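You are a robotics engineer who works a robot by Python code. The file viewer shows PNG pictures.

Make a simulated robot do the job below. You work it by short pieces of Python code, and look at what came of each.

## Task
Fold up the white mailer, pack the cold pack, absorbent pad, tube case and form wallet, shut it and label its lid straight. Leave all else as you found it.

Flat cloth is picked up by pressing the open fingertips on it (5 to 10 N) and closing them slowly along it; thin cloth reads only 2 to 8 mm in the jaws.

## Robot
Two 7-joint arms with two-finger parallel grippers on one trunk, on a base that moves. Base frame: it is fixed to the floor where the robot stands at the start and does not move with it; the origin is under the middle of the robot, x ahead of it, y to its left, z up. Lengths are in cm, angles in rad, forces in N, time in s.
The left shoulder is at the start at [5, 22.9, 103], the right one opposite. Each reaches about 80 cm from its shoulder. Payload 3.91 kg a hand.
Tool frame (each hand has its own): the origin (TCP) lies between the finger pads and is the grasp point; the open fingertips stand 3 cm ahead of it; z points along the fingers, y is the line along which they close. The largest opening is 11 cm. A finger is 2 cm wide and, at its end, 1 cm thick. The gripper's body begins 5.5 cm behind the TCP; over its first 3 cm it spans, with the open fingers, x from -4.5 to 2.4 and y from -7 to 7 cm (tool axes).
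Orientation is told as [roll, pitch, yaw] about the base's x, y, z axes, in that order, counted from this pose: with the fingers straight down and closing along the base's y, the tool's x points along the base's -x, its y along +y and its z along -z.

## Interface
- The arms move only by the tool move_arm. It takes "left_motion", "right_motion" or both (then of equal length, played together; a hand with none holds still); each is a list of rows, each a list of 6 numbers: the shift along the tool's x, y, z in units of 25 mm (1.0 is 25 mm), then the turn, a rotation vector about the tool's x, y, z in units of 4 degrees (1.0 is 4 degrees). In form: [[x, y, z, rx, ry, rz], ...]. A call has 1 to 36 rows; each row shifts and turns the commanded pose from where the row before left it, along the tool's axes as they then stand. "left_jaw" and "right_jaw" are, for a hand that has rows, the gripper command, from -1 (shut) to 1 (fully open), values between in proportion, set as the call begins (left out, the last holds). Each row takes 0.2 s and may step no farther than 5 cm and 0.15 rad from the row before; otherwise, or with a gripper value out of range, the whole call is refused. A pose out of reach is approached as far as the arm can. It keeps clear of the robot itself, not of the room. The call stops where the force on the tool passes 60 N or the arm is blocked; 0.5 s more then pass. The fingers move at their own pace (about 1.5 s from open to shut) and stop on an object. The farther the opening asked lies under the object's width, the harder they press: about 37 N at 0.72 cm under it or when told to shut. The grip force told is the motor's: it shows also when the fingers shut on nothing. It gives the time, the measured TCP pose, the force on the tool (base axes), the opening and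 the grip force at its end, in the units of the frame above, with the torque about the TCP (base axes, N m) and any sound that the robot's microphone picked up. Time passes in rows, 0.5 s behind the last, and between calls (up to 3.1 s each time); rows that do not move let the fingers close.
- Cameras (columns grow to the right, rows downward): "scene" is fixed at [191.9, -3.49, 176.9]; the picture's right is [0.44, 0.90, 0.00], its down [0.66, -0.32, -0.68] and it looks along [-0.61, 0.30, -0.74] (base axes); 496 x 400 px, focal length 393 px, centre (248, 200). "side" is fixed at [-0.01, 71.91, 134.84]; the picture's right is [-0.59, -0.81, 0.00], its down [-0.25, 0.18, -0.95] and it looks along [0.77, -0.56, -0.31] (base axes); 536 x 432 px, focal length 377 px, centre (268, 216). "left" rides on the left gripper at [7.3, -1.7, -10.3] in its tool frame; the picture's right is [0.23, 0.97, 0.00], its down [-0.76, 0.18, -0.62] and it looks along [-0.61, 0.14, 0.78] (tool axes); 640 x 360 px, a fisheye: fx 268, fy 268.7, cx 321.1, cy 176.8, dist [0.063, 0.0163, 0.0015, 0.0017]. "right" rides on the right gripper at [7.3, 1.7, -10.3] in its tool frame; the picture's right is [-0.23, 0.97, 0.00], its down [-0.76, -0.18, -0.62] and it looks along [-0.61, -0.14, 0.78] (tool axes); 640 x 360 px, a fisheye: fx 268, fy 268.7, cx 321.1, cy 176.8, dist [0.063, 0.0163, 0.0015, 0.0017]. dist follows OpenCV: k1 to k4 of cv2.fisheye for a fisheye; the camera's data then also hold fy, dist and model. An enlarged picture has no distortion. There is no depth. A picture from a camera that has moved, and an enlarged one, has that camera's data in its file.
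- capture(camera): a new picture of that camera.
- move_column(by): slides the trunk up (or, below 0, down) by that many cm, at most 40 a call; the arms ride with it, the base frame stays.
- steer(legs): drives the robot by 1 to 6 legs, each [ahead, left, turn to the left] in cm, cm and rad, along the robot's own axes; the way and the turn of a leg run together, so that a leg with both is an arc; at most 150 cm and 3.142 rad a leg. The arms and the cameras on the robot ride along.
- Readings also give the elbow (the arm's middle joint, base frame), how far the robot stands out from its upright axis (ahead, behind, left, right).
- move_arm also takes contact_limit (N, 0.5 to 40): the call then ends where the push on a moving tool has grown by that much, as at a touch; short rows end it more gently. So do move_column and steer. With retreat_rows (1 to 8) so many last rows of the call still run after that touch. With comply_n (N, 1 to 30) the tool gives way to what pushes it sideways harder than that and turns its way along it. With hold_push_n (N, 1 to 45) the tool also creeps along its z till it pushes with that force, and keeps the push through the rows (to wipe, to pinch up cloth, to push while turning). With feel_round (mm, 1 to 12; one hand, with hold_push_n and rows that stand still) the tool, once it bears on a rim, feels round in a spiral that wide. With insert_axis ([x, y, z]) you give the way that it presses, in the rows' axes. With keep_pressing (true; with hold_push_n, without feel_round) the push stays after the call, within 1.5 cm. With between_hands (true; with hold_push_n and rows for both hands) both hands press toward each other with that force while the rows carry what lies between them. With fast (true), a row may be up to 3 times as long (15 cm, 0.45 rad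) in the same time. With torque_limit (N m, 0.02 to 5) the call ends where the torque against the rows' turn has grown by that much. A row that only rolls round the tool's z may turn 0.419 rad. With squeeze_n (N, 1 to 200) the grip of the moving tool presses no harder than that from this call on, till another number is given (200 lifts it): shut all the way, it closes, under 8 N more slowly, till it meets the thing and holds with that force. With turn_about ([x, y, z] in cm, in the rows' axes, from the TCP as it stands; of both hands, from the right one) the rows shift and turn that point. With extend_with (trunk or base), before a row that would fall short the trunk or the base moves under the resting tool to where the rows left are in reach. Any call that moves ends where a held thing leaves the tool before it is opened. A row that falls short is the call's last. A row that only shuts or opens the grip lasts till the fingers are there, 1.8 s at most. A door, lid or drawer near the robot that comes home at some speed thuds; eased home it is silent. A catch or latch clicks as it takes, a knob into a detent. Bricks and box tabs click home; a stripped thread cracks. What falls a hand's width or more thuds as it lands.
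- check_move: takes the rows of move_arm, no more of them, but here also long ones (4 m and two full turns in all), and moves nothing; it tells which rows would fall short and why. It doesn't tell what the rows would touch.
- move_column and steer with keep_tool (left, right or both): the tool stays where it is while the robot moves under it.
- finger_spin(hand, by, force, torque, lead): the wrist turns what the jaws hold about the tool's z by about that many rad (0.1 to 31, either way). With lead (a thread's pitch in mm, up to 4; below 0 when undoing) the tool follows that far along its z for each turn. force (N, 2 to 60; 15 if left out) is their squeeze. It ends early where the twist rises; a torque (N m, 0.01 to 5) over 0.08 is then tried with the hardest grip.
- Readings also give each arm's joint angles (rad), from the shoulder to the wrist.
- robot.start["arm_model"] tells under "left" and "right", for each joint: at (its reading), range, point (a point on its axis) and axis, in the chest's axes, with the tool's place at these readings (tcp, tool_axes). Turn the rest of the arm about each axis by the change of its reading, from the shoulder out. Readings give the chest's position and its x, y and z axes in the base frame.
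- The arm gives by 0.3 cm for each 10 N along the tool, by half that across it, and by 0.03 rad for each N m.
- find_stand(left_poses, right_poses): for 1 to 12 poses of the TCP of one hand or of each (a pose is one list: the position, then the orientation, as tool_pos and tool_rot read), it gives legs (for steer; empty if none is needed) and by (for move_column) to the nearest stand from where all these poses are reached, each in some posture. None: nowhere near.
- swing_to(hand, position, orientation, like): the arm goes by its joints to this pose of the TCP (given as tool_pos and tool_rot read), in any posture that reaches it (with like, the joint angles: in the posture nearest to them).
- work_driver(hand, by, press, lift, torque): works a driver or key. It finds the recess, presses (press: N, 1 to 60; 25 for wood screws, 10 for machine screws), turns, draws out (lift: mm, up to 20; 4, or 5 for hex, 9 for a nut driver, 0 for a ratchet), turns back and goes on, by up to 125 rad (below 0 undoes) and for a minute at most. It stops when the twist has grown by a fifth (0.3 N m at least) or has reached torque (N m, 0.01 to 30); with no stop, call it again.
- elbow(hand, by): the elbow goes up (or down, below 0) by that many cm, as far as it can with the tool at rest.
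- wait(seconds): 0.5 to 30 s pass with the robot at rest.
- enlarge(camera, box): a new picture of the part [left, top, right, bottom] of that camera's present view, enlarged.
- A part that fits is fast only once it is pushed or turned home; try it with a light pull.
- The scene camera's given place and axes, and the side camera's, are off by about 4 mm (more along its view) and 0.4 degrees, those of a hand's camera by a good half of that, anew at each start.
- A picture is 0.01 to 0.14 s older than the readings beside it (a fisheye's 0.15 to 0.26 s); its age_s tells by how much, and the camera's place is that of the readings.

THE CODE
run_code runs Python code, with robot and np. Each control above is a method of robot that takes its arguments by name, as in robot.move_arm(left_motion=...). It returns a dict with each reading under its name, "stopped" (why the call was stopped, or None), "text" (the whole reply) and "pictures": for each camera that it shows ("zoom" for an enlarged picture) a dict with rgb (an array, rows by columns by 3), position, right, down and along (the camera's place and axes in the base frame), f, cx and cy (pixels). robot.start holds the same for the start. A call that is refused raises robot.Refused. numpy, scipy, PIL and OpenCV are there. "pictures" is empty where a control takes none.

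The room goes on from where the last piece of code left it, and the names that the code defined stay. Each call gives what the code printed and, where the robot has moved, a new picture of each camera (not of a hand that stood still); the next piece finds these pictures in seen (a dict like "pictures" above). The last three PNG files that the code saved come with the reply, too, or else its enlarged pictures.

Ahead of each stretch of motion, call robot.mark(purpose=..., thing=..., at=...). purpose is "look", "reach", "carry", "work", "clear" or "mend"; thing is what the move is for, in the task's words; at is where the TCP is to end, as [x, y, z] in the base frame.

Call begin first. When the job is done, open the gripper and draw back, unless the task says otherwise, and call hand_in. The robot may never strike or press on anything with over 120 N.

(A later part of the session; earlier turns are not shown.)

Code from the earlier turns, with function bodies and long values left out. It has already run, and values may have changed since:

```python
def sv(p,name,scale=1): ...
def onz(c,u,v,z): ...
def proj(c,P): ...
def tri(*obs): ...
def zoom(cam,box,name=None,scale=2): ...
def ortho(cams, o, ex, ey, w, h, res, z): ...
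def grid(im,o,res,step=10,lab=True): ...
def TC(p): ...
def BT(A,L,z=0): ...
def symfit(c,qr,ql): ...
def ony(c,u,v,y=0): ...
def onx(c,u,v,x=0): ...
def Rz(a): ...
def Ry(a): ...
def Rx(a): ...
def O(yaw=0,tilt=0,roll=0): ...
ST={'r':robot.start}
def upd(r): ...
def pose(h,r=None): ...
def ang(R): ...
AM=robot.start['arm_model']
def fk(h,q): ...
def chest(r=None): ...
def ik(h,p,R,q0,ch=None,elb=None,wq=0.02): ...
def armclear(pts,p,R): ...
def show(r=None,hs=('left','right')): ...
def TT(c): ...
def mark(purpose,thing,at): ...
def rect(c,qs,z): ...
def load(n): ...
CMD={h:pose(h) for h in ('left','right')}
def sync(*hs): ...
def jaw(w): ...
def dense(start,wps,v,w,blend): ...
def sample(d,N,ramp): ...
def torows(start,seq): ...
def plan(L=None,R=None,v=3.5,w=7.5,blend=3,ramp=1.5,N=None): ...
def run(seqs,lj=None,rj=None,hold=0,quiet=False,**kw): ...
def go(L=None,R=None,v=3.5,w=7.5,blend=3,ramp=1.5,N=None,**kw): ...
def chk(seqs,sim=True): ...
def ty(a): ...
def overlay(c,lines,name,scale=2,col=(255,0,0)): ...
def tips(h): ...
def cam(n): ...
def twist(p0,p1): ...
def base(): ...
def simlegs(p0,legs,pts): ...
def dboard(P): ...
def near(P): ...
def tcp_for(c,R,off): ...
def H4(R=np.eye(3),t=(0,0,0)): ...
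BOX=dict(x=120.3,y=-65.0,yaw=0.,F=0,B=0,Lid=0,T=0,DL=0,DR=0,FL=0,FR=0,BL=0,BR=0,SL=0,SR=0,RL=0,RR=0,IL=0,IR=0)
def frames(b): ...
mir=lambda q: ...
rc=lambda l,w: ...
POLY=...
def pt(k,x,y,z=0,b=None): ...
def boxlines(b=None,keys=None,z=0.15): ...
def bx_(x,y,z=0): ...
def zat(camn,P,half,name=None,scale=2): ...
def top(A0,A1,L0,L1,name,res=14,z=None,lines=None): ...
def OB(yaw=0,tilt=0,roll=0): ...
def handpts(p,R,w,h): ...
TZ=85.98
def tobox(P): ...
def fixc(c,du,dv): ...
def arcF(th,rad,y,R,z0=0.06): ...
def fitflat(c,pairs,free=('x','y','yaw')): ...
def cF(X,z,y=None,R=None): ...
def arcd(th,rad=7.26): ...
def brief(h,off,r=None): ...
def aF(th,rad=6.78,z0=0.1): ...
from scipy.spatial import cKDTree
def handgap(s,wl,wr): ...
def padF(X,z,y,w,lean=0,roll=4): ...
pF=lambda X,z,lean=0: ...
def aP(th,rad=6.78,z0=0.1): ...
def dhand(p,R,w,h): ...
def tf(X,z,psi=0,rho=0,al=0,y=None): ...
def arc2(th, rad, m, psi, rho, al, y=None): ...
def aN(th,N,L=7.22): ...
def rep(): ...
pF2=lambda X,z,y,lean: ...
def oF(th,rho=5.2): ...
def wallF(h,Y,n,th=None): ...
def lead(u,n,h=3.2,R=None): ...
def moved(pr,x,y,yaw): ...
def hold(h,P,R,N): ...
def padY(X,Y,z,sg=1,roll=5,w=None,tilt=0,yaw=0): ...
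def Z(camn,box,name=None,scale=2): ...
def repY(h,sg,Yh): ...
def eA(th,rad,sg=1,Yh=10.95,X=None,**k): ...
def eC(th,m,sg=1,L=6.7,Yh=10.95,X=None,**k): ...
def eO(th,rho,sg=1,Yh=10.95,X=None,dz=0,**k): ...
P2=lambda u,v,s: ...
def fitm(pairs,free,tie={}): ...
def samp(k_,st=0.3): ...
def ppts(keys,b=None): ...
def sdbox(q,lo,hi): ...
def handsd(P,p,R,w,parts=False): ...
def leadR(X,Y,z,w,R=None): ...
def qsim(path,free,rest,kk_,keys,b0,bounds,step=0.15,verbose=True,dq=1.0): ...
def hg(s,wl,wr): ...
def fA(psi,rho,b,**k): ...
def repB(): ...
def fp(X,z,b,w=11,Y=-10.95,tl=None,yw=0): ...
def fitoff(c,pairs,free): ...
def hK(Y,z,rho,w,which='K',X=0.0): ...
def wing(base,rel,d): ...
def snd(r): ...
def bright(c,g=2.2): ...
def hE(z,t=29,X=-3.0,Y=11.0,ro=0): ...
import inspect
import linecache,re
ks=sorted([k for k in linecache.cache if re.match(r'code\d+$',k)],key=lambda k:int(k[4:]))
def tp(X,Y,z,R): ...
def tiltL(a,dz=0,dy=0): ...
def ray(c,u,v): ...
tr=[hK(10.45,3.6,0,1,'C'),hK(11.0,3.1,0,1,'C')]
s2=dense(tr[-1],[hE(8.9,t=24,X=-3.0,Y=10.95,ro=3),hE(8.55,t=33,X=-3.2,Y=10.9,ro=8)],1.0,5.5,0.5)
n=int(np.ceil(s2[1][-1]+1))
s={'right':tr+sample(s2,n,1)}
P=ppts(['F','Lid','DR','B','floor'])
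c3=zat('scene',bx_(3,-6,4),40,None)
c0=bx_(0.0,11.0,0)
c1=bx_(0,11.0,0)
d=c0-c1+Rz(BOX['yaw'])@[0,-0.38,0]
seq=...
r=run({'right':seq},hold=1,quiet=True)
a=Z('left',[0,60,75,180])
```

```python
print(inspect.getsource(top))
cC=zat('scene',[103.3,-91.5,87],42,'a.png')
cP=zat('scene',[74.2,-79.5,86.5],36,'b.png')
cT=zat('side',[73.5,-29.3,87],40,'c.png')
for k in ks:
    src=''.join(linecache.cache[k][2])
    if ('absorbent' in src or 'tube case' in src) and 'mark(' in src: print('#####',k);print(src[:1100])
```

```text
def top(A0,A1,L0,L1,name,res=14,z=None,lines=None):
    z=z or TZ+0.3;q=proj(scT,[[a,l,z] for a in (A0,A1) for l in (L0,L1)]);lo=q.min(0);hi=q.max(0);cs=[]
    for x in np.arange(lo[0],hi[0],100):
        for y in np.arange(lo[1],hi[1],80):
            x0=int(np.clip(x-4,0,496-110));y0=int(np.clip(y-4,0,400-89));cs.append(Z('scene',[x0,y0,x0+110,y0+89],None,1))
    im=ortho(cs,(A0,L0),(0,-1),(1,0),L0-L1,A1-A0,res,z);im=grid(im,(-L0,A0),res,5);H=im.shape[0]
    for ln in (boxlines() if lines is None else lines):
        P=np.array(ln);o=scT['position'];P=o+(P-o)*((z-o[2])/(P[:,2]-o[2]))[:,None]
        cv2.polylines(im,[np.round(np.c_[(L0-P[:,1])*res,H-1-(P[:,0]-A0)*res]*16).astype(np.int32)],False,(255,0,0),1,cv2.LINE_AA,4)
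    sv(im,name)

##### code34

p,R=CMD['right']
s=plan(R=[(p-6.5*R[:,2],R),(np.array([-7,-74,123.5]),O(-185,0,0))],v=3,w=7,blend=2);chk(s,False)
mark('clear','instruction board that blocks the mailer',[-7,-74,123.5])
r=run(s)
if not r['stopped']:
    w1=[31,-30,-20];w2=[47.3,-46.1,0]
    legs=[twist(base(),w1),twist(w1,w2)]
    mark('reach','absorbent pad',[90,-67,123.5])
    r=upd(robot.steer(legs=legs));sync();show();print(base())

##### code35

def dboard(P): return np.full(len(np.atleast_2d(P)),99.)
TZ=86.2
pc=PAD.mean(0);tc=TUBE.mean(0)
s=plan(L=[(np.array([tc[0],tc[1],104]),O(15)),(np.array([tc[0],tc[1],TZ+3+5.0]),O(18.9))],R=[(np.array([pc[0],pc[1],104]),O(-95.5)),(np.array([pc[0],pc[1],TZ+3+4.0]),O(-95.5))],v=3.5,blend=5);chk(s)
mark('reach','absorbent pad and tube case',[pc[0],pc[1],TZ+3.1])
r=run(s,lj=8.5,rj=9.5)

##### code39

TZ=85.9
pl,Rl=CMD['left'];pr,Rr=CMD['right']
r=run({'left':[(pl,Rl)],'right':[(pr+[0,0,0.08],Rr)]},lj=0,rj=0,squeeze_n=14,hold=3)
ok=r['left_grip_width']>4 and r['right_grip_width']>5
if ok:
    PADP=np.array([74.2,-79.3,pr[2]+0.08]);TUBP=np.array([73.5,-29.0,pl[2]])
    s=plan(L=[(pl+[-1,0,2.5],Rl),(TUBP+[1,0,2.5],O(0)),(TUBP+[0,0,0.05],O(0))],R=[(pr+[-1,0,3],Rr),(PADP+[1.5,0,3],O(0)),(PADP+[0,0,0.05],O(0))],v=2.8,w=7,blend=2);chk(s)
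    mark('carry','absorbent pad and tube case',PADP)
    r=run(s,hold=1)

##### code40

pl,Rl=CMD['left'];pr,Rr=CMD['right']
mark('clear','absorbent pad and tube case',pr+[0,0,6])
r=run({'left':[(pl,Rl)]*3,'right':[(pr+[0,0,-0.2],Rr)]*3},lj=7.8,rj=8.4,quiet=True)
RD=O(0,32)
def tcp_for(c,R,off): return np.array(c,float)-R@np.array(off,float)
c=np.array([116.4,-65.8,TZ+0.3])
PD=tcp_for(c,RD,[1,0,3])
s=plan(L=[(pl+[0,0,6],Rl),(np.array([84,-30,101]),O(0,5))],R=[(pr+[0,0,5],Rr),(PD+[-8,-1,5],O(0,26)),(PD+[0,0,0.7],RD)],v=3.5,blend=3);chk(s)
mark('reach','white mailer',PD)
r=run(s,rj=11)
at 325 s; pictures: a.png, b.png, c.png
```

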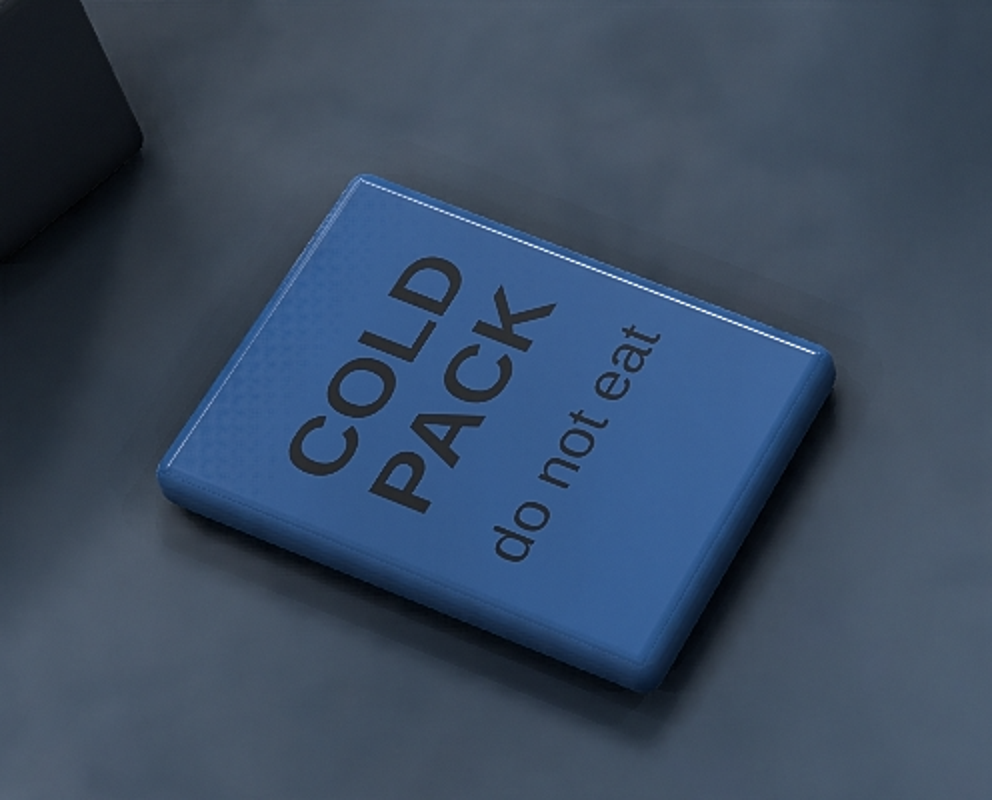

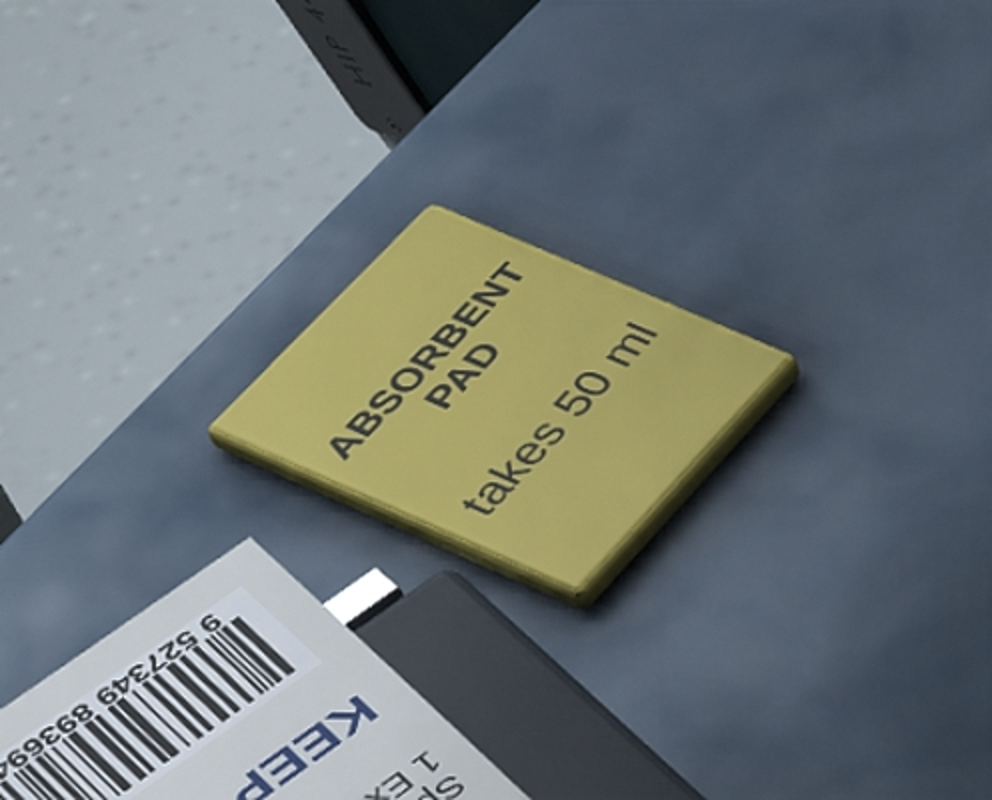

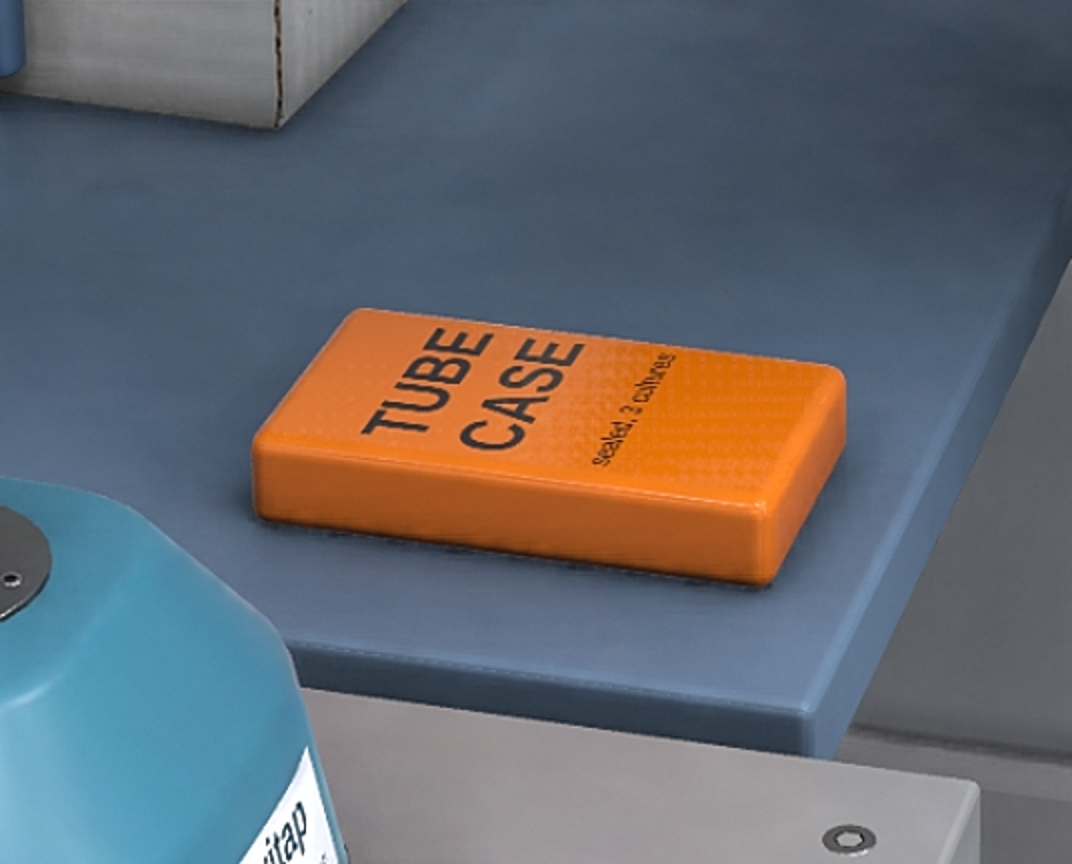

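```python
def rect(c,uv,z,scale=1.0):
    P=np.array([onz(c,*P2(u,v,scale),z) for u,v in uv]);ce=P.mean(0)
    e1=(P[1]-P[0]+P[2]-P[3])/2;e2=(P[3]-P[0]+P[2]-P[1])/2
    print('centre',ce,'len %.2f wid %.2f yaw %.1f / %.1f'%(np.linalg.norm(e1),np.linalg.norm(e2),np.degrees(np.arctan2(e1[1],e1[0])),np.degrees(np.arctan2(e2[1],e2[0]))+90))
    return ce,np.degrees(np.arctan2(e1[1],e1[0]))
print(cC['rgb'].shape,cT['rgb'].shape)
COLD=rect(cC,[(359,168),(838,352),(652,682),(152,476)],TZ+1.2)
PADc=rect(cP,[(431,203),(799,358),(581,598),(206,434)],TZ+0.6)
TUBc=rect(cT,[(772,512),(248,440),(355,303),(848,366)],TZ+1.85)
print(tobox(onz(cT,279,128,TZ)), onz(cT,770,588,TZ),onz(cT,254,520,TZ))
cp,cR=chest(ST['r'])
for h in ('left','right'):
    q=np.array(ST['r'][h+'_joint angles']);print(h,(fk(h,q)[2]@cR.T+cp).round(1))
print(POLY['DR'],POLY['T'],POLY['Lid'],POLY['F'])
```

```text
(800, 992, 3) (864, 1072, 3)
centre [103.33 -91.78  87.18] len 12.00 wid 7.87 yaw 3.0 / 3.8
centre [ 74.28 -79.34  86.58] len 9.99 wid 6.94 yaw -0.3 / -0.0
centre [ 73.15 -28.49  87.83] len 10.46 wid 6.00 yaw -0.8 / 0.3
[-7.24 11.94  0.  ] [ 68.03 -25.8   85.98] [ 78.43 -25.78  85.98]
left [[ 52.2 -29.3 126.5]
 [ 52.1 -22.9 126.5]
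 [ 60.5 -20.5 123.2]
 [ 80.4 -17.  115.2]
 [ 85.2 -25.2 112.7]
 [ 91.8 -44.1 108.8]
 [ 91.7 -44.1 103.3]]
right [[ 53.1 -62.2 126.5]
 [ 53.2 -68.6 126.5]
 [ 59.9 -74.9 125. ]
 [ 76.4 -88.3 120.2]
 [ 79.2 -80.5 115. ]
 [ 81.6 -62.5 105.6]
 [ 84.6 -63.6 101.1]]
[(0, 0.25), (1.7, 0.8), (3.7, 2.2), (5, 3.8), (6.4, 6.1), (6.4, 11.0), (0, 13.1)] [(0, -9.7), (4.6, -9.7), (6, -9.1), (6.6, -7.7), (6.6, 7.7), (6, 9.1), (4.6, 9.7), (0, 9.7)] [(0, -10.2), (13.9, -10.2), (13.9, 10.2), (0, 10.2)] [(0, -10.95), (7.15, -10.95), (7.15, -1.05), (6.1, 0), (7.15, 1.05), (7.15, 10.95), (0, 10.95)]
at 325 s; pictures: none, as the robot has not moved
```

```python
pL,RL_=pose('left');cL,cR_=CMD['left']
sL=[(cL+(pL-cL)*f,cR_) for f in (0.35,0.7,0.97)]
sR=[hE(z,t=t,X=-3.35,Y=Y,ro=ro) for z,t,Y,ro in ((7.1,34,10.9,11.5),(7.8,33.5,10.7,8.5),(8.4,33,10.65,5))]
mark('clear','white mailer',sR[-1][0])
r=run({'left':sL,'right':sR},quiet=True);brief('left',[0,0,3]);brief('right',[0,0,3]);print(snd(r))
sync()
def at(P,R): return (tcp_for(P,R,[0,0,3]),R)
RC=O(3.3,8);CP=np.array([103.3,-91.75,TZ+0.4]);RTb=O(0);TB=np.array([73.3,-29.1,TZ+0.4])
pL,RL_=CMD['left'];pR,RR_=CMD['right']
wl=[(pL+[0,0,0.5],RL_,0.4),(pL+[-1,0,8.3],RL_),at(TB+[2,-1,8.5],RTb),at(TB+[0,0,3.0],RTb),at(TB,RTb)+(1.2,)]
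wr=[tp(-1.2,-11.3,9.3,OB(0,22,0)),tp(-1.5,-19,10.5,OB(2,12,0)),at([96,-86,96.3],RC),at(CP+[0,0,7.5],RC),at(CP+[0,0,2.5],RC),at(CP,RC)+(1.2,)]
s=plan(L=wl,R=wr,v=3.0,w=7,blend=2.5);chk(s);print(hg(s,8,9.6).min())
DISP=np.array([[81.8,-86.5],[92,-89.3],[88.8,-100.5],[78.6,-97.8]])
u_=np.linspace(0,1,12);DP=np.array([list(DISP[0]+a*(DISP[1]-DISP[0])+b*(DISP[3]-DISP[0]))+[z] for a in np.linspace(-0.45,1,18) for b in u_ for z in ((93.7,) if a<0 else (88,90,92,93.7))])
PB=ppts(['F','Lid','DR','DL','B','T','SR','IR','SL','IL'])
print([round(float(cKDTree(np.r_[PB,DP]).query(dhand(p,R,9.6,'right'))[0].min()),1) for p,R in s['right']])
print([round(float(cKDTree(PB).query(dhand(p,R,8,'left'))[0].min()),1) for p,R in s['left']])
```

```text
left at [ 0.2  10.95  0.87] cmd [ 0.09 11.03  0.85] F [-0.12 -0.16  3.5 ] M [-0.04  0.01  0.09] w 0.87  []
right at [  3.32 -11.4    2.4 ] cmd [  3.29 -11.16   2.6 ] F [-0.6   0.19 -0.2 ] M [-0.05 -0.03 -0.02] w 2.43  []
[]
19 rows: right hand would fall short: row 15, 16, 18 (row 15: joint 7 at its end (1 is at the shoulder); short by 1.1 cm and 0.017 rad; another posture of the arm reaches the last pose; with extend_with the robot looks for a place from which the rows are in reach)
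  left q [ 1.06  0.87 -1.8   2.3  -2.24  1.37 -1.62] err 0.00 elb [ 70.32  -0.1  115.72] minclr [93.5 94.2 94.5 95.5]
  right q [ 1.29  0.97 -1.76  1.08 -1.57  0.98 -3.  ] err 1.06 elb [ 72.46 -92.69 120.97] minclr [93.5 94.2 94.5 95.5]
9.6
[1.7, 4.1, 4.0, 2.8, 2.3, 3.2, 5.1, 4.9, 3.4, 3.0, 4.3, 6.3, 8.5, 9.5, 9.1, 6.6, 5.5, 4.4, 4.1]
[2.0, 2.4, 2.7, 3.0, 3.5, 3.5, 2.5, 1.6, 1.6, 2.6, 4.9, 7.5, 10.2, 12.0, 12.7, 12.7, 12.5, 12.3, 12.2]
at 327 s; pictures: scene, right, side
```

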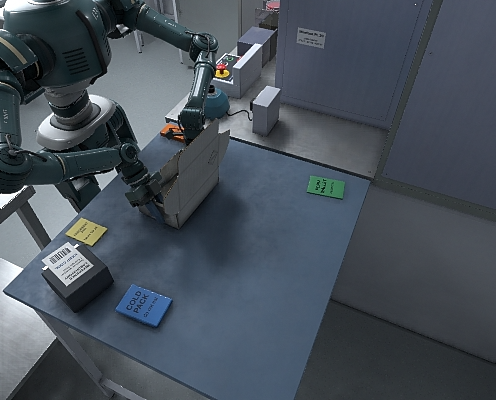

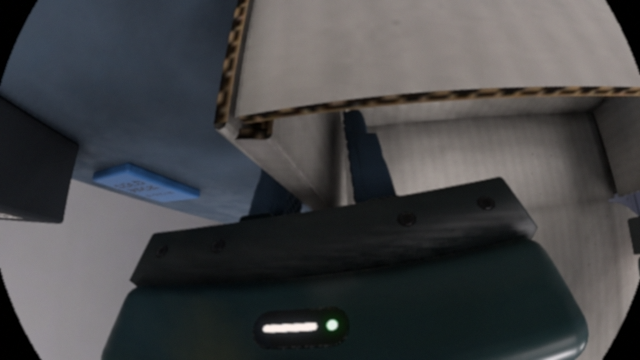

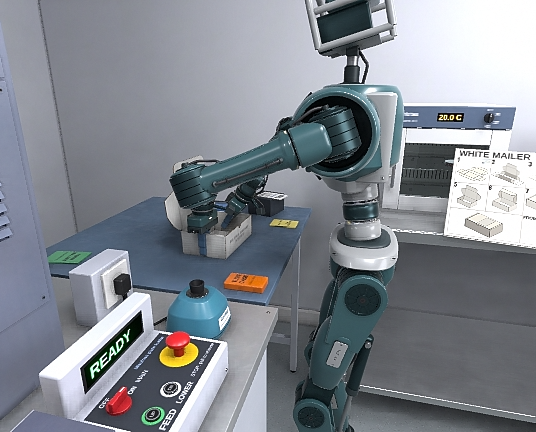

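```python
print(np.array(AM['right']['range']).round(2))
for yw,tl,ro in ((3.3,12,0),(3.3,16,0),(3.3,20,0),(1,14,0),(3.3,25,0)):
    RC=O(yw,tl,ro)
    wr=[tp(-1.2,-11.3,9.3,OB(0,24,0)),tp(-1.5,-19,10.5,OB(2,20,0)),at([96,-86,96.3],RC),at(CP+[0,0,7.5],RC),at(CP+[0,0,2.5],RC),at(CP,RC)+(1.2,)]
    s=plan(R=wr,v=3.0,w=7,blend=2.5);print(yw,tl,ro);chk(s)
    print([round(float(cKDTree(np.r_[PB,DP]).query(dhand(p,R,9.6,'right'))[0].min()),1) for p,R in s['right']])
```

```text
[[-1.15  2.97]
 [-0.4   2.57]
 [-2.57  2.57]
 [ 0.03  2.51]
 [-2.86  2.86]
 [-2.01  2.01]
 [-3.    3.  ]]
3.3 12 0
19 rows: right hand would fall short: row 15, 17 (row 15: joint 7 at its end (1 is at the shoulder); short by 0.4 cm and 0.0 rad; another posture of the arm reaches the last pose; with extend_with the robot looks for a place from which the rows are in reach)
  right q [ 1.29  1.01 -1.78  1.13 -1.57  0.89 -3.  ] err 0.62 elb [ 71.52 -93.46 121.21] minclr [93.5 94.2 94.5 95.5]
[1.6, 4.1, 4.0, 2.8, 2.2, 3.1, 5.0, 4.9, 3.4, 2.9, 4.2, 6.3, 8.4, 9.3, 8.3, 5.7, 4.6, 3.5, 3.1]
3.3 16 0
19 rows: every row is in reach
  right q [ 1.29  1.04 -1.8   1.18 -1.57  0.81 -3.  ] err 0.22 elb [ 70.6  -94.16 121.46] minclr [93.5 94.2 94.5 95.5]
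[1.6, 4.1, 4.0, 2.8, 2.2, 3.1, 5.0, 4.8, 3.3, 2.9, 4.2, 6.3, 8.4, 9.2, 7.4, 4.8, 3.7, 2.6, 2.2]
3.3 20 0
19 rows: every row is in reach
  right q [ 1.36  1.07 -1.93  1.23 -1.54  0.68 -2.98] err 0.00 elb [ 70.1  -94.67 122.45] minclr [93.5 94.2 94.5 95.5]
[1.6, 4.0, 4.0, 2.8, 2.2, 3.1, 5.0, 4.8, 3.3, 2.9, 4.2, 6.3, 8.3, 9.0, 6.6, 4.0, 2.9, 1.8, 1.4]
1 14 0
19 rows: every row is in reach
  right q [ 1.36  1.01 -1.9   1.14 -1.5   0.82 -3.  ] err 0.00 elb [ 71.65 -93.55 122.13] minclr [93.5 94.2 94.5 95.5]
[1.6, 4.1, 4.0, 2.8, 2.2, 3.1, 5.0, 4.8, 3.3, 2.8, 4.0, 6.1, 8.4, 9.4, 7.8, 5.2, 4.1, 3.0, 2.6]
3.3 25 0
19 rows: every row is in reach
  right q [ 1.36  1.11 -1.96  1.29 -1.61  0.56 -2.91] err 0.00 elb [ 68.98 -95.38 122.66] minclr [93.5 94.2 94.5 95.5]
[1.6, 4.0, 4.0, 2.8, 2.2, 3.1, 5.0, 4.8, 3.3, 2.8, 4.2, 6.2, 8.1, 7.8, 5.4, 2.9, 1.8, 0.7, 0.3]
at 327 s; pictures: scene, side
```

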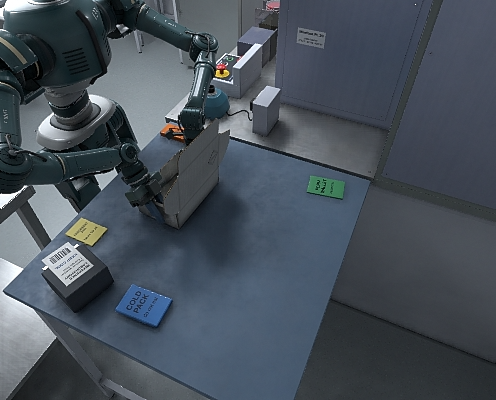

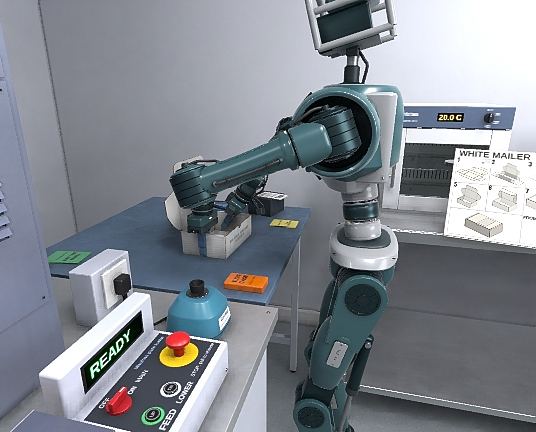

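```python
RC=O(0.5,15);CP=np.array([103.3,-91.75,TZ+0.5])
wl=[(pL+[0,0,0.5],RL_,0.4),(pL+[-1,0,9.2],RL_),at(TB+[2,-1,9.2],RTb),at(TB+[0,0,3.0],RTb),at(TB,RTb)+(1.2,)]
wr=[tp(-1.2,-11.3,9.3,OB(0,24,0)),tp(-1.5,-19,10.5,OB(1,18,0)),at([96,-86,96.3],RC),at(CP+[0,0,7.5],RC),at(CP+[0,0,2.5],RC),at(CP,RC)+(1.2,)]
s=plan(L=wl,R=wr,v=3.0,w=7,blend=2.5)
mark('reach','cold pack',s['right'][-1][0])
r=run(s,lj=8.0,rj=9.6)
cr=cam('right');cl=cam('left')
def rl(c,yaw,a,b,z): return [np.array([c[0],c[1],z])+Rz(yaw)@[x*a/2,y*b/2,0] for x,y in ((-1,-1),(1,-1),(1,1),(-1,1),(-1,-1))]
overlay(cr,[rl(CP,3.3,11.9,7.7,TZ+1.3)]+tips('right'),'a.png',1.6)
overlay(cl,[rl(TB,0,10.4,5.95,TZ+1.9)]+tips('left'),'b.png',1.6)
c3=zat('scene',bx_(0,0,9),62,None);overlay(bright(c3,1.3),boxlines(keys=['SR','B','F','SL','Lid','DR','DL','T'],z=-0.15),'c.png',scale=1.3)
```

```text
t 331.5 stopped: None chest [ 47.94 -45.98 126.61] hd 1.4
  left tcp [ 73.67 -28.97  89.33] tip [ 73.67 -28.94  86.33] ytr [-0.37 -0.06  0.57] F [ 0.09 -0.2  -0.4 ] M [-0.03 -0.   -0.01] w 8.04 0.0
     q [ 1.06  0.86 -1.79  2.3  -2.23  1.38 -1.63] elb [ 70.46  -0.2  115.68] clr [93.5 94.2 94.5 95.5]
  right tcp [102.49 -91.59  89.31] tip [103.26 -91.58  86.41] ytr [ 0.15 14.95  0.23] F [-0.43 -0.68  0.6 ] M [ 0.02 -0.02 -0.01] w 9.57 0.1
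     q [ 1.37  1.02 -1.92  1.16 -1.5   0.79 -2.96] elb [ 71.53 -93.7  122.4 ] clr [93.5 94.2 94.5 95.5]
at 332 s; pictures: scene, right, left, side, a.png, b.png, c.png
```

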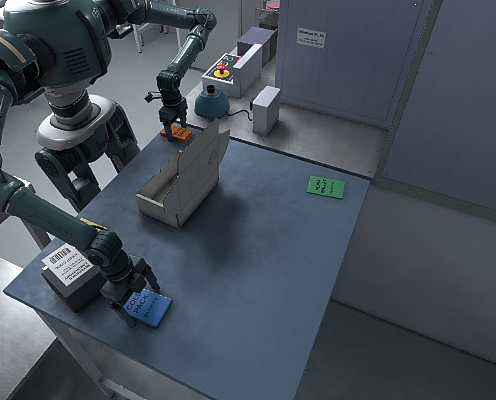

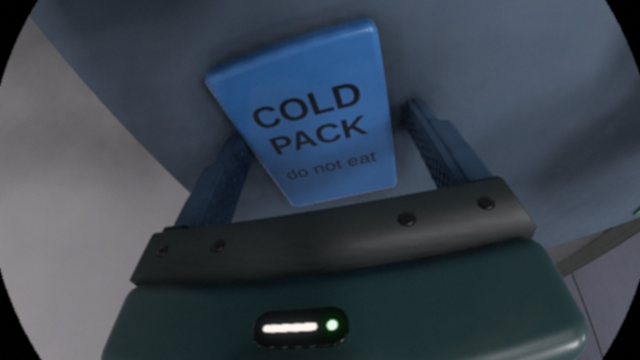

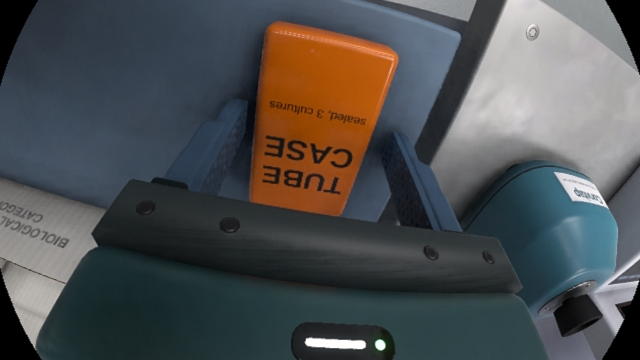

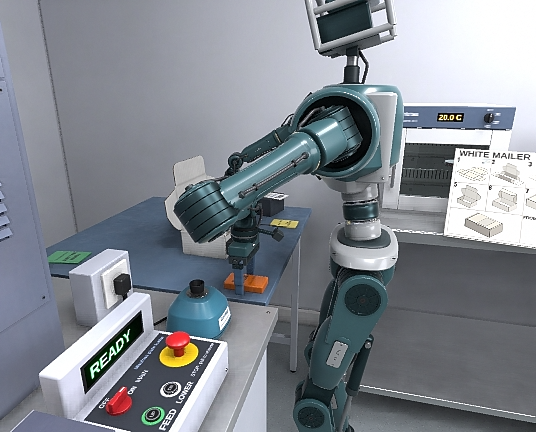

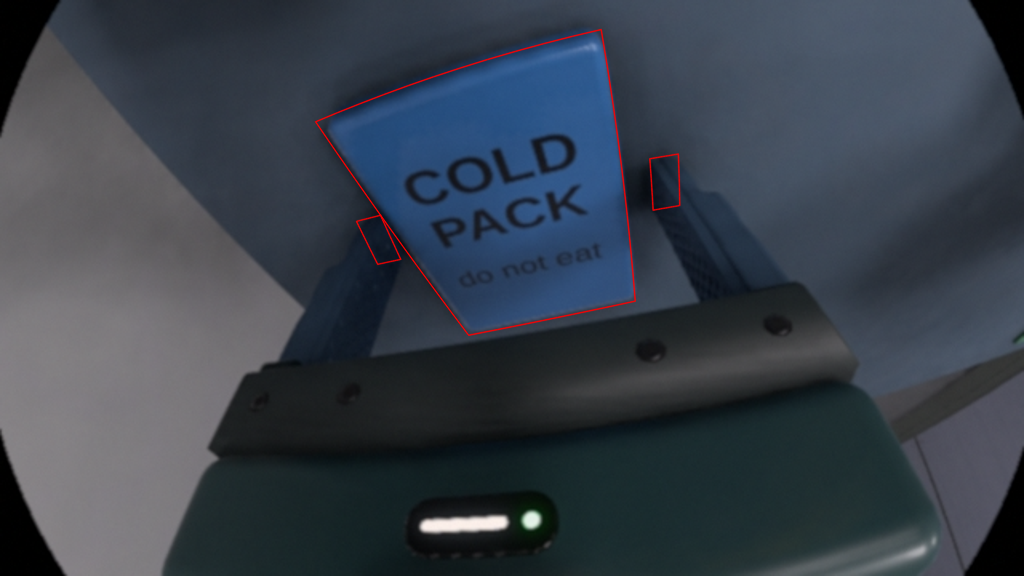

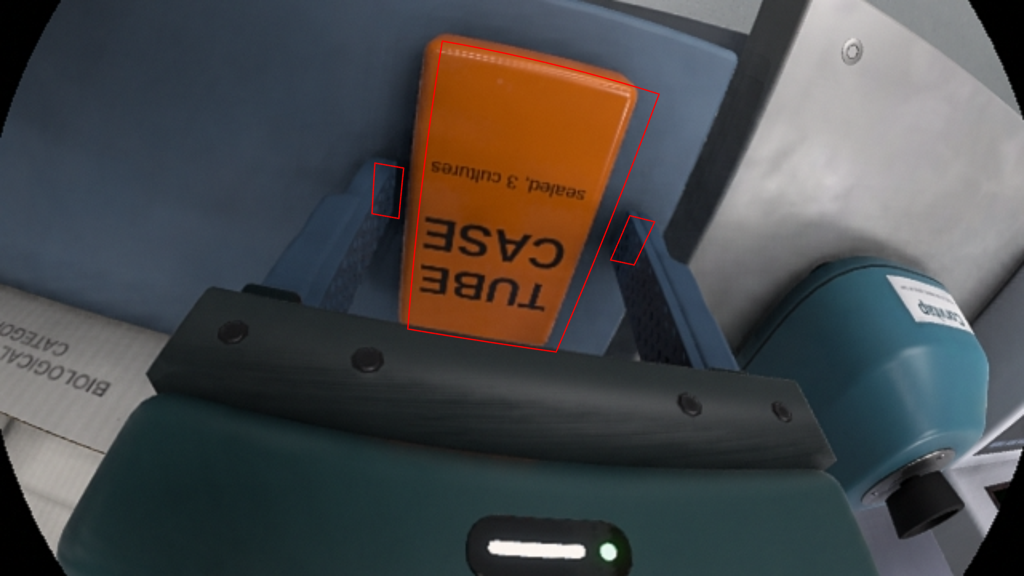

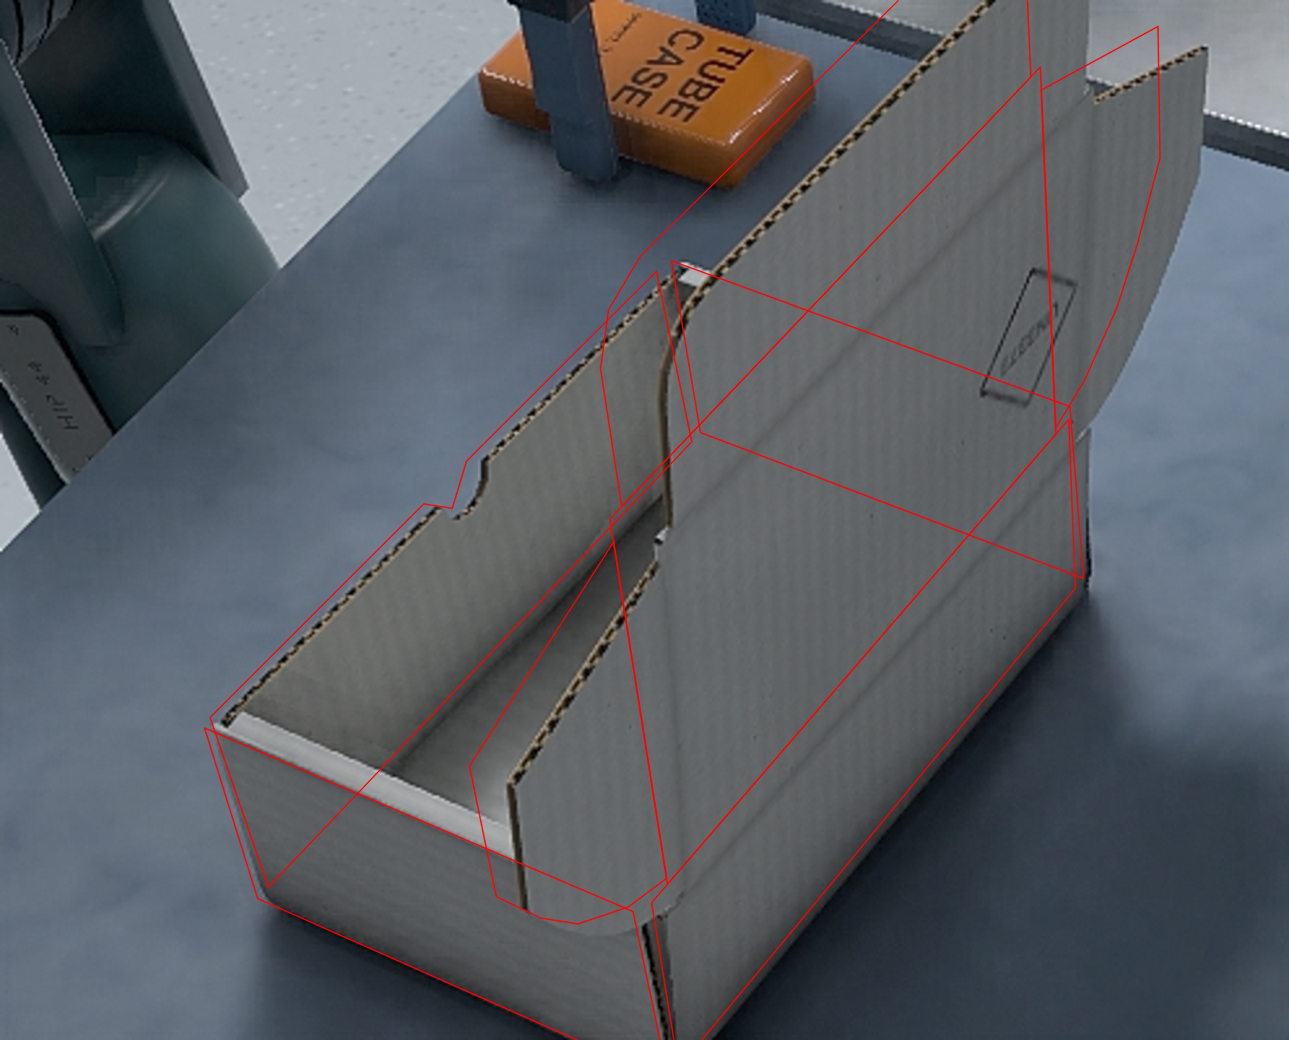

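```python
c4=zat('scene',bx_(0,0,9),72,None)
fr=frames(BOX)
for k_,q in (('SR',(7.3,7.3,0)),('SL',(7.3,7.3,0)),('DR',(6.4,11.0,0)),('DL',(6.4,11,0)),('DL',(6.4,-11,0)),('F',(7.15,10.95,0))): print(k_,q,tobox((fr[k_]@np.r_[q,1.])[:3]))
pairs=[(c3,('DR',(6.4,11.0,0),P2(513,783,1.3))),(c3,('DL',(6.4,-11.0,0),P2(1203,47,1.3))),(c3,('Lid',(13.9,-10.2,0),P2(661,540,1.3))),
(c3,('SL',(0,-7.3,-0.15),P2(1088,586,1.3))),(c3,('SR',(0,-7.3,-0.15),P2(268,899,1.3))),(c3,('SR',(7.3,-7.3,0),P2(219,729,1.3))),(c3,('SL',(7.3,7.3,0),P2(680,265,1.3))),
(c3,('F',(7.15,1.05,0),P2(438,511,1.3))),(c3,('F',(7.15,-1.05,0),P2(486,461,1.3)))]
fitm(pairs,('x','y','yaw','B','F'))
overlay(bright(c4,1.3),boxlines(keys=['SR','B','F','SL','Lid','DR','DL','T'],z=-0.15),'c.png',scale=1.3)
```

```text
SR (7.3, 7.3, 0) [  7.3  -11.3    7.45]
SL (7.3, 7.3, 0) [-7.3  11.3   7.45]
DR (6.4, 11.0, 0) [  7.79 -16.6   18.44]
DL (6.4, 11, 0) [ 7.02 16.6  -3.55]
DL (6.4, -11, 0) [ 7.79 16.6  18.44]
F (7.15, 10.95, 0) [ -7.4  -10.95   7.3 ]
{'x': 91.29, 'y': -55.09, 'yaw': -3.25, 'B': 84.24, 'F': 88.65} res [-0.  3. -1. -3. -0.  1.  5. -3. -1.  1. -2. -2.  0.  0.  2. -2. -2.  3.]
at 332 s; pictures: c.png
```

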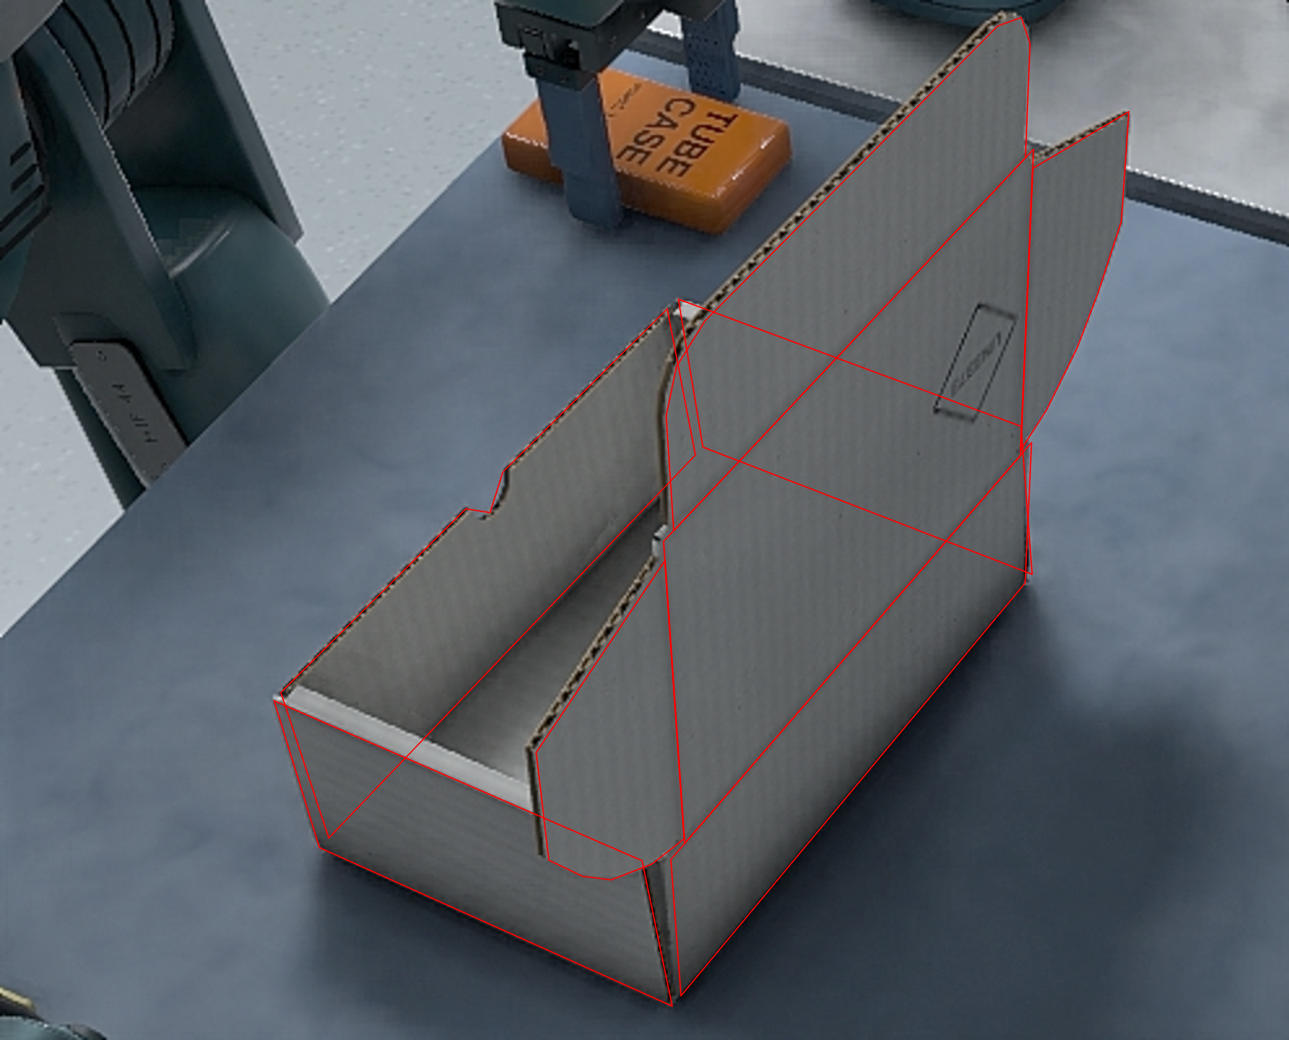

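```python
sync()
pR,RR_=CMD['right'];zt=(pR+3*RR_[:,2])[2]-TZ
mark('reach','cold pack',pR)
r=run({'right':[(pR+[0,-0.1,0],RR_)]},rj=0,squeeze_n=20,quiet=True);print(r['right_grip_width'],r['right_grip_force'],r['time_s'])
RBx=OB(0,15)
wr=[at(CP+[0,0,4],RC),at(CP+[-1.5,1,10.2],RC),at([90.5,-80,96.4],RBx),tp(-0.6,-12,10.3,RBx),tp(0.35,0,10.0,RBx),tp(0.4,0,2.5,RBx),tp(0.4,0,0.3+zt-0.02,RBx)+(0.8,)]
s=plan(R=wr,v=3.0,w=7,blend=2.2);chk(s)
def boxpts(a,b,h): return np.array([[x,y,z] for x in np.linspace(-a/2,a/2,13) for y in np.linspace(-b/2,b/2,9) for z in (0,h)])
def held(p,R,Rg,z0,dims): return (boxpts(*dims)+[0,0,-z0])@(R@Rg.T).T+p+3*R[:,2]
PB=ppts(['F','Lid','DR','DL','B','T','SR','IR','SL','IL'])
print([round(float(cKDTree(np.r_[PB,DP]).query(np.r_[dhand(p,R,7.7,'right'),held(p,R,O(0,15),zt,(12,7.8,1.4))])[0].min()),1) for p,R in s['right']])
```

```text
8.04 18.0 332.7
24 rows: every row is in reach
  right q [ 1.36  0.52 -1.94  1.85 -2.19  1.18 -1.52] err 0.00 elb [ 80.87 -81.87 119.96] minclr [93.5 94.2 94.5 95.5]
[3.4, 5.2, 4.7, 4.2, 3.2, 2.5, 2.4, 2.7, 3.5, 4.2, 2.5, 2.2, 2.4, 2.4, 2.3, 2.3, 2.0, 1.8, 1.4, 1.1, 0.9, 0.9, 0.8, 0.8]
at 333 s; pictures: scene, right, side
```

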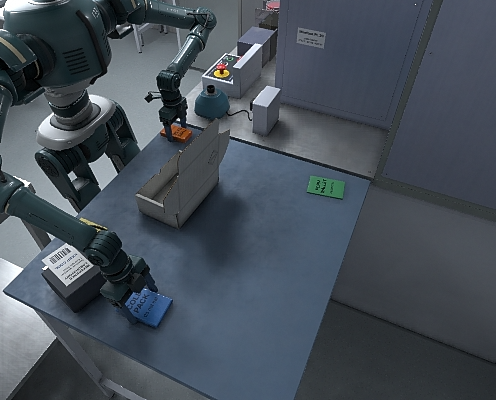

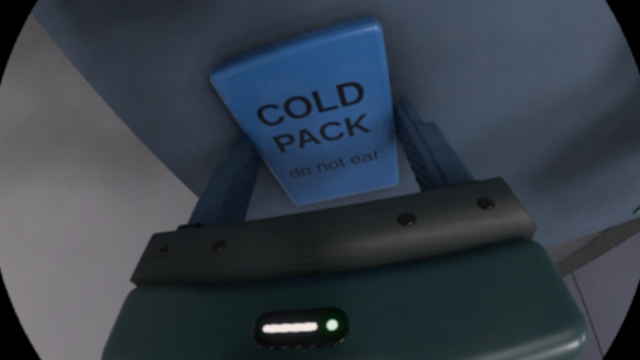

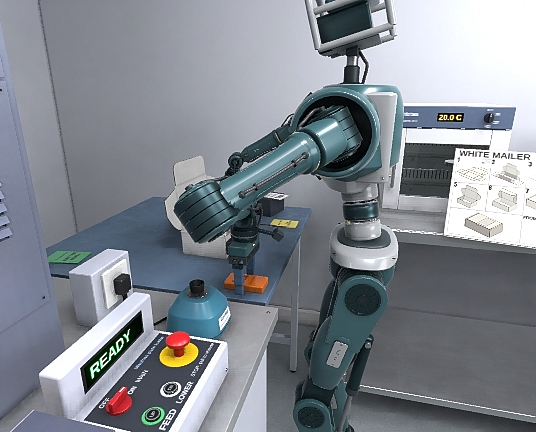

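```python
cr=cam('right');rr=robot.capture(camera='right');print({k:rr[k] for k in rr if 'grip' in k})
a=Z('right',[190,0,440,215]);overlay(bright(a,1.3),[rl(CP,3.3,11.9,7.7,TZ+1.3)]+tips('right'),'a.png',0.9)
```

```text
{}
at 333 s; pictures: a.png
```

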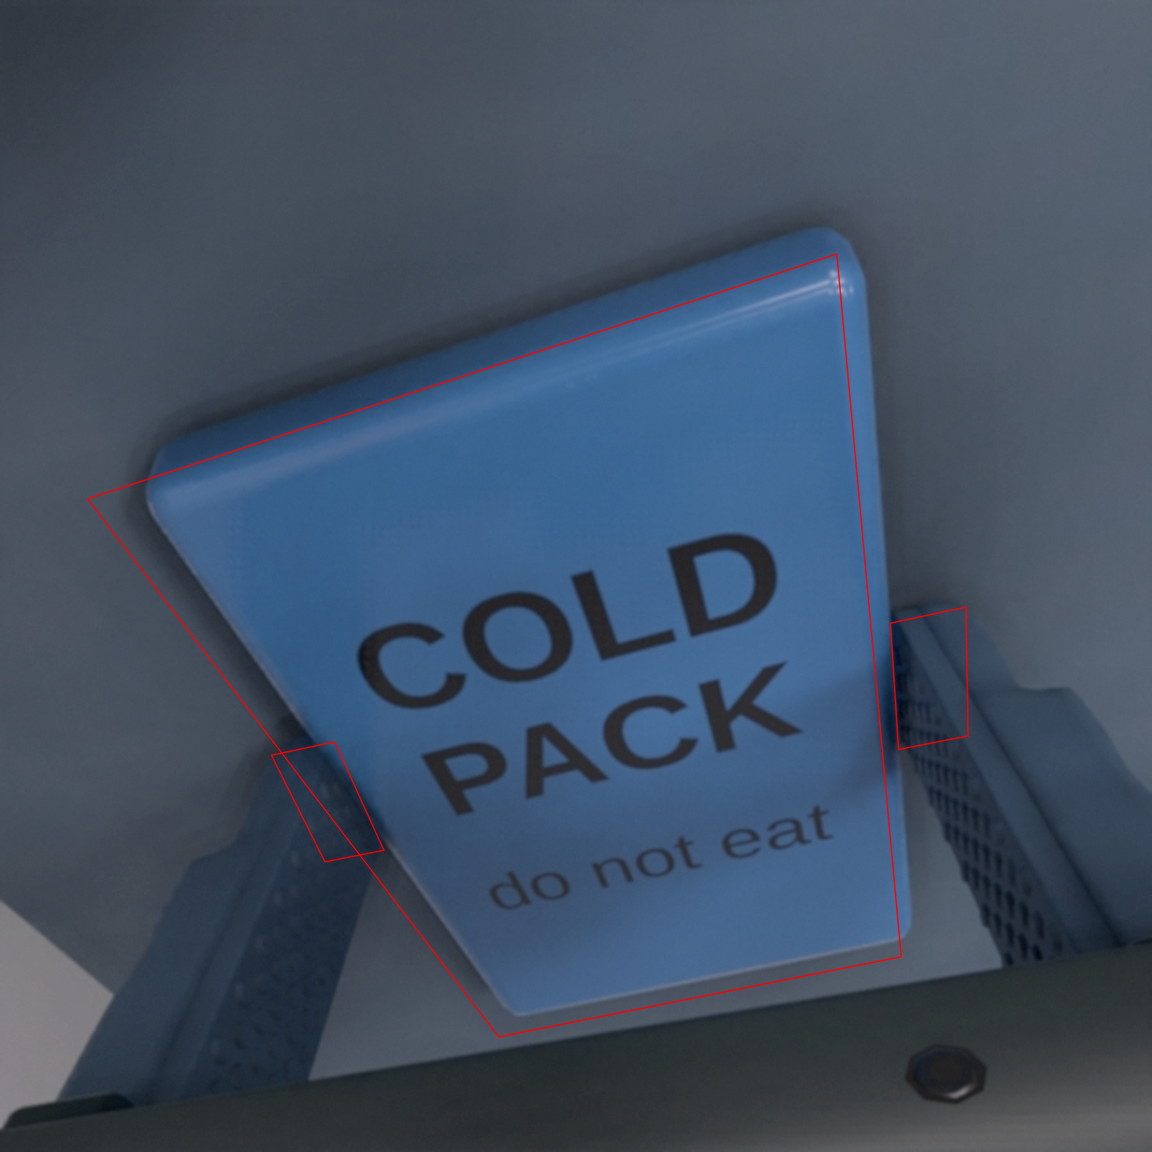

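```python
mark('carry','cold pack',s['right'][-1][0])
r=run({'right':[CMD['right']]+s['right'][:2]},quiet=True);print(r['right_grip_width'],r['right_grip_force'],r['right_ft_force'],r['stopped'])
if 7.3<r['right_grip_width']<8.1 and not r['stopped']:
    s=plan(R=wr[1:],v=3.0,w=7,blend=2.2)
    r=run(s,quiet=True);brief('right',[0,0,3]);print(snd(r))
sv(cam('right'),'a.png',1.5)
```

```text
8.04 17.8 [-0.1, 1.0, -0.9] None
right at [0.21 0.05 0.68] cmd [0.4  0.   0.71] F [-0.06 -0.08  0.1 ] M [0.05 0.   0.04] w 8.04  []
[]
at 338 s; pictures: scene, right, side, a.png
```

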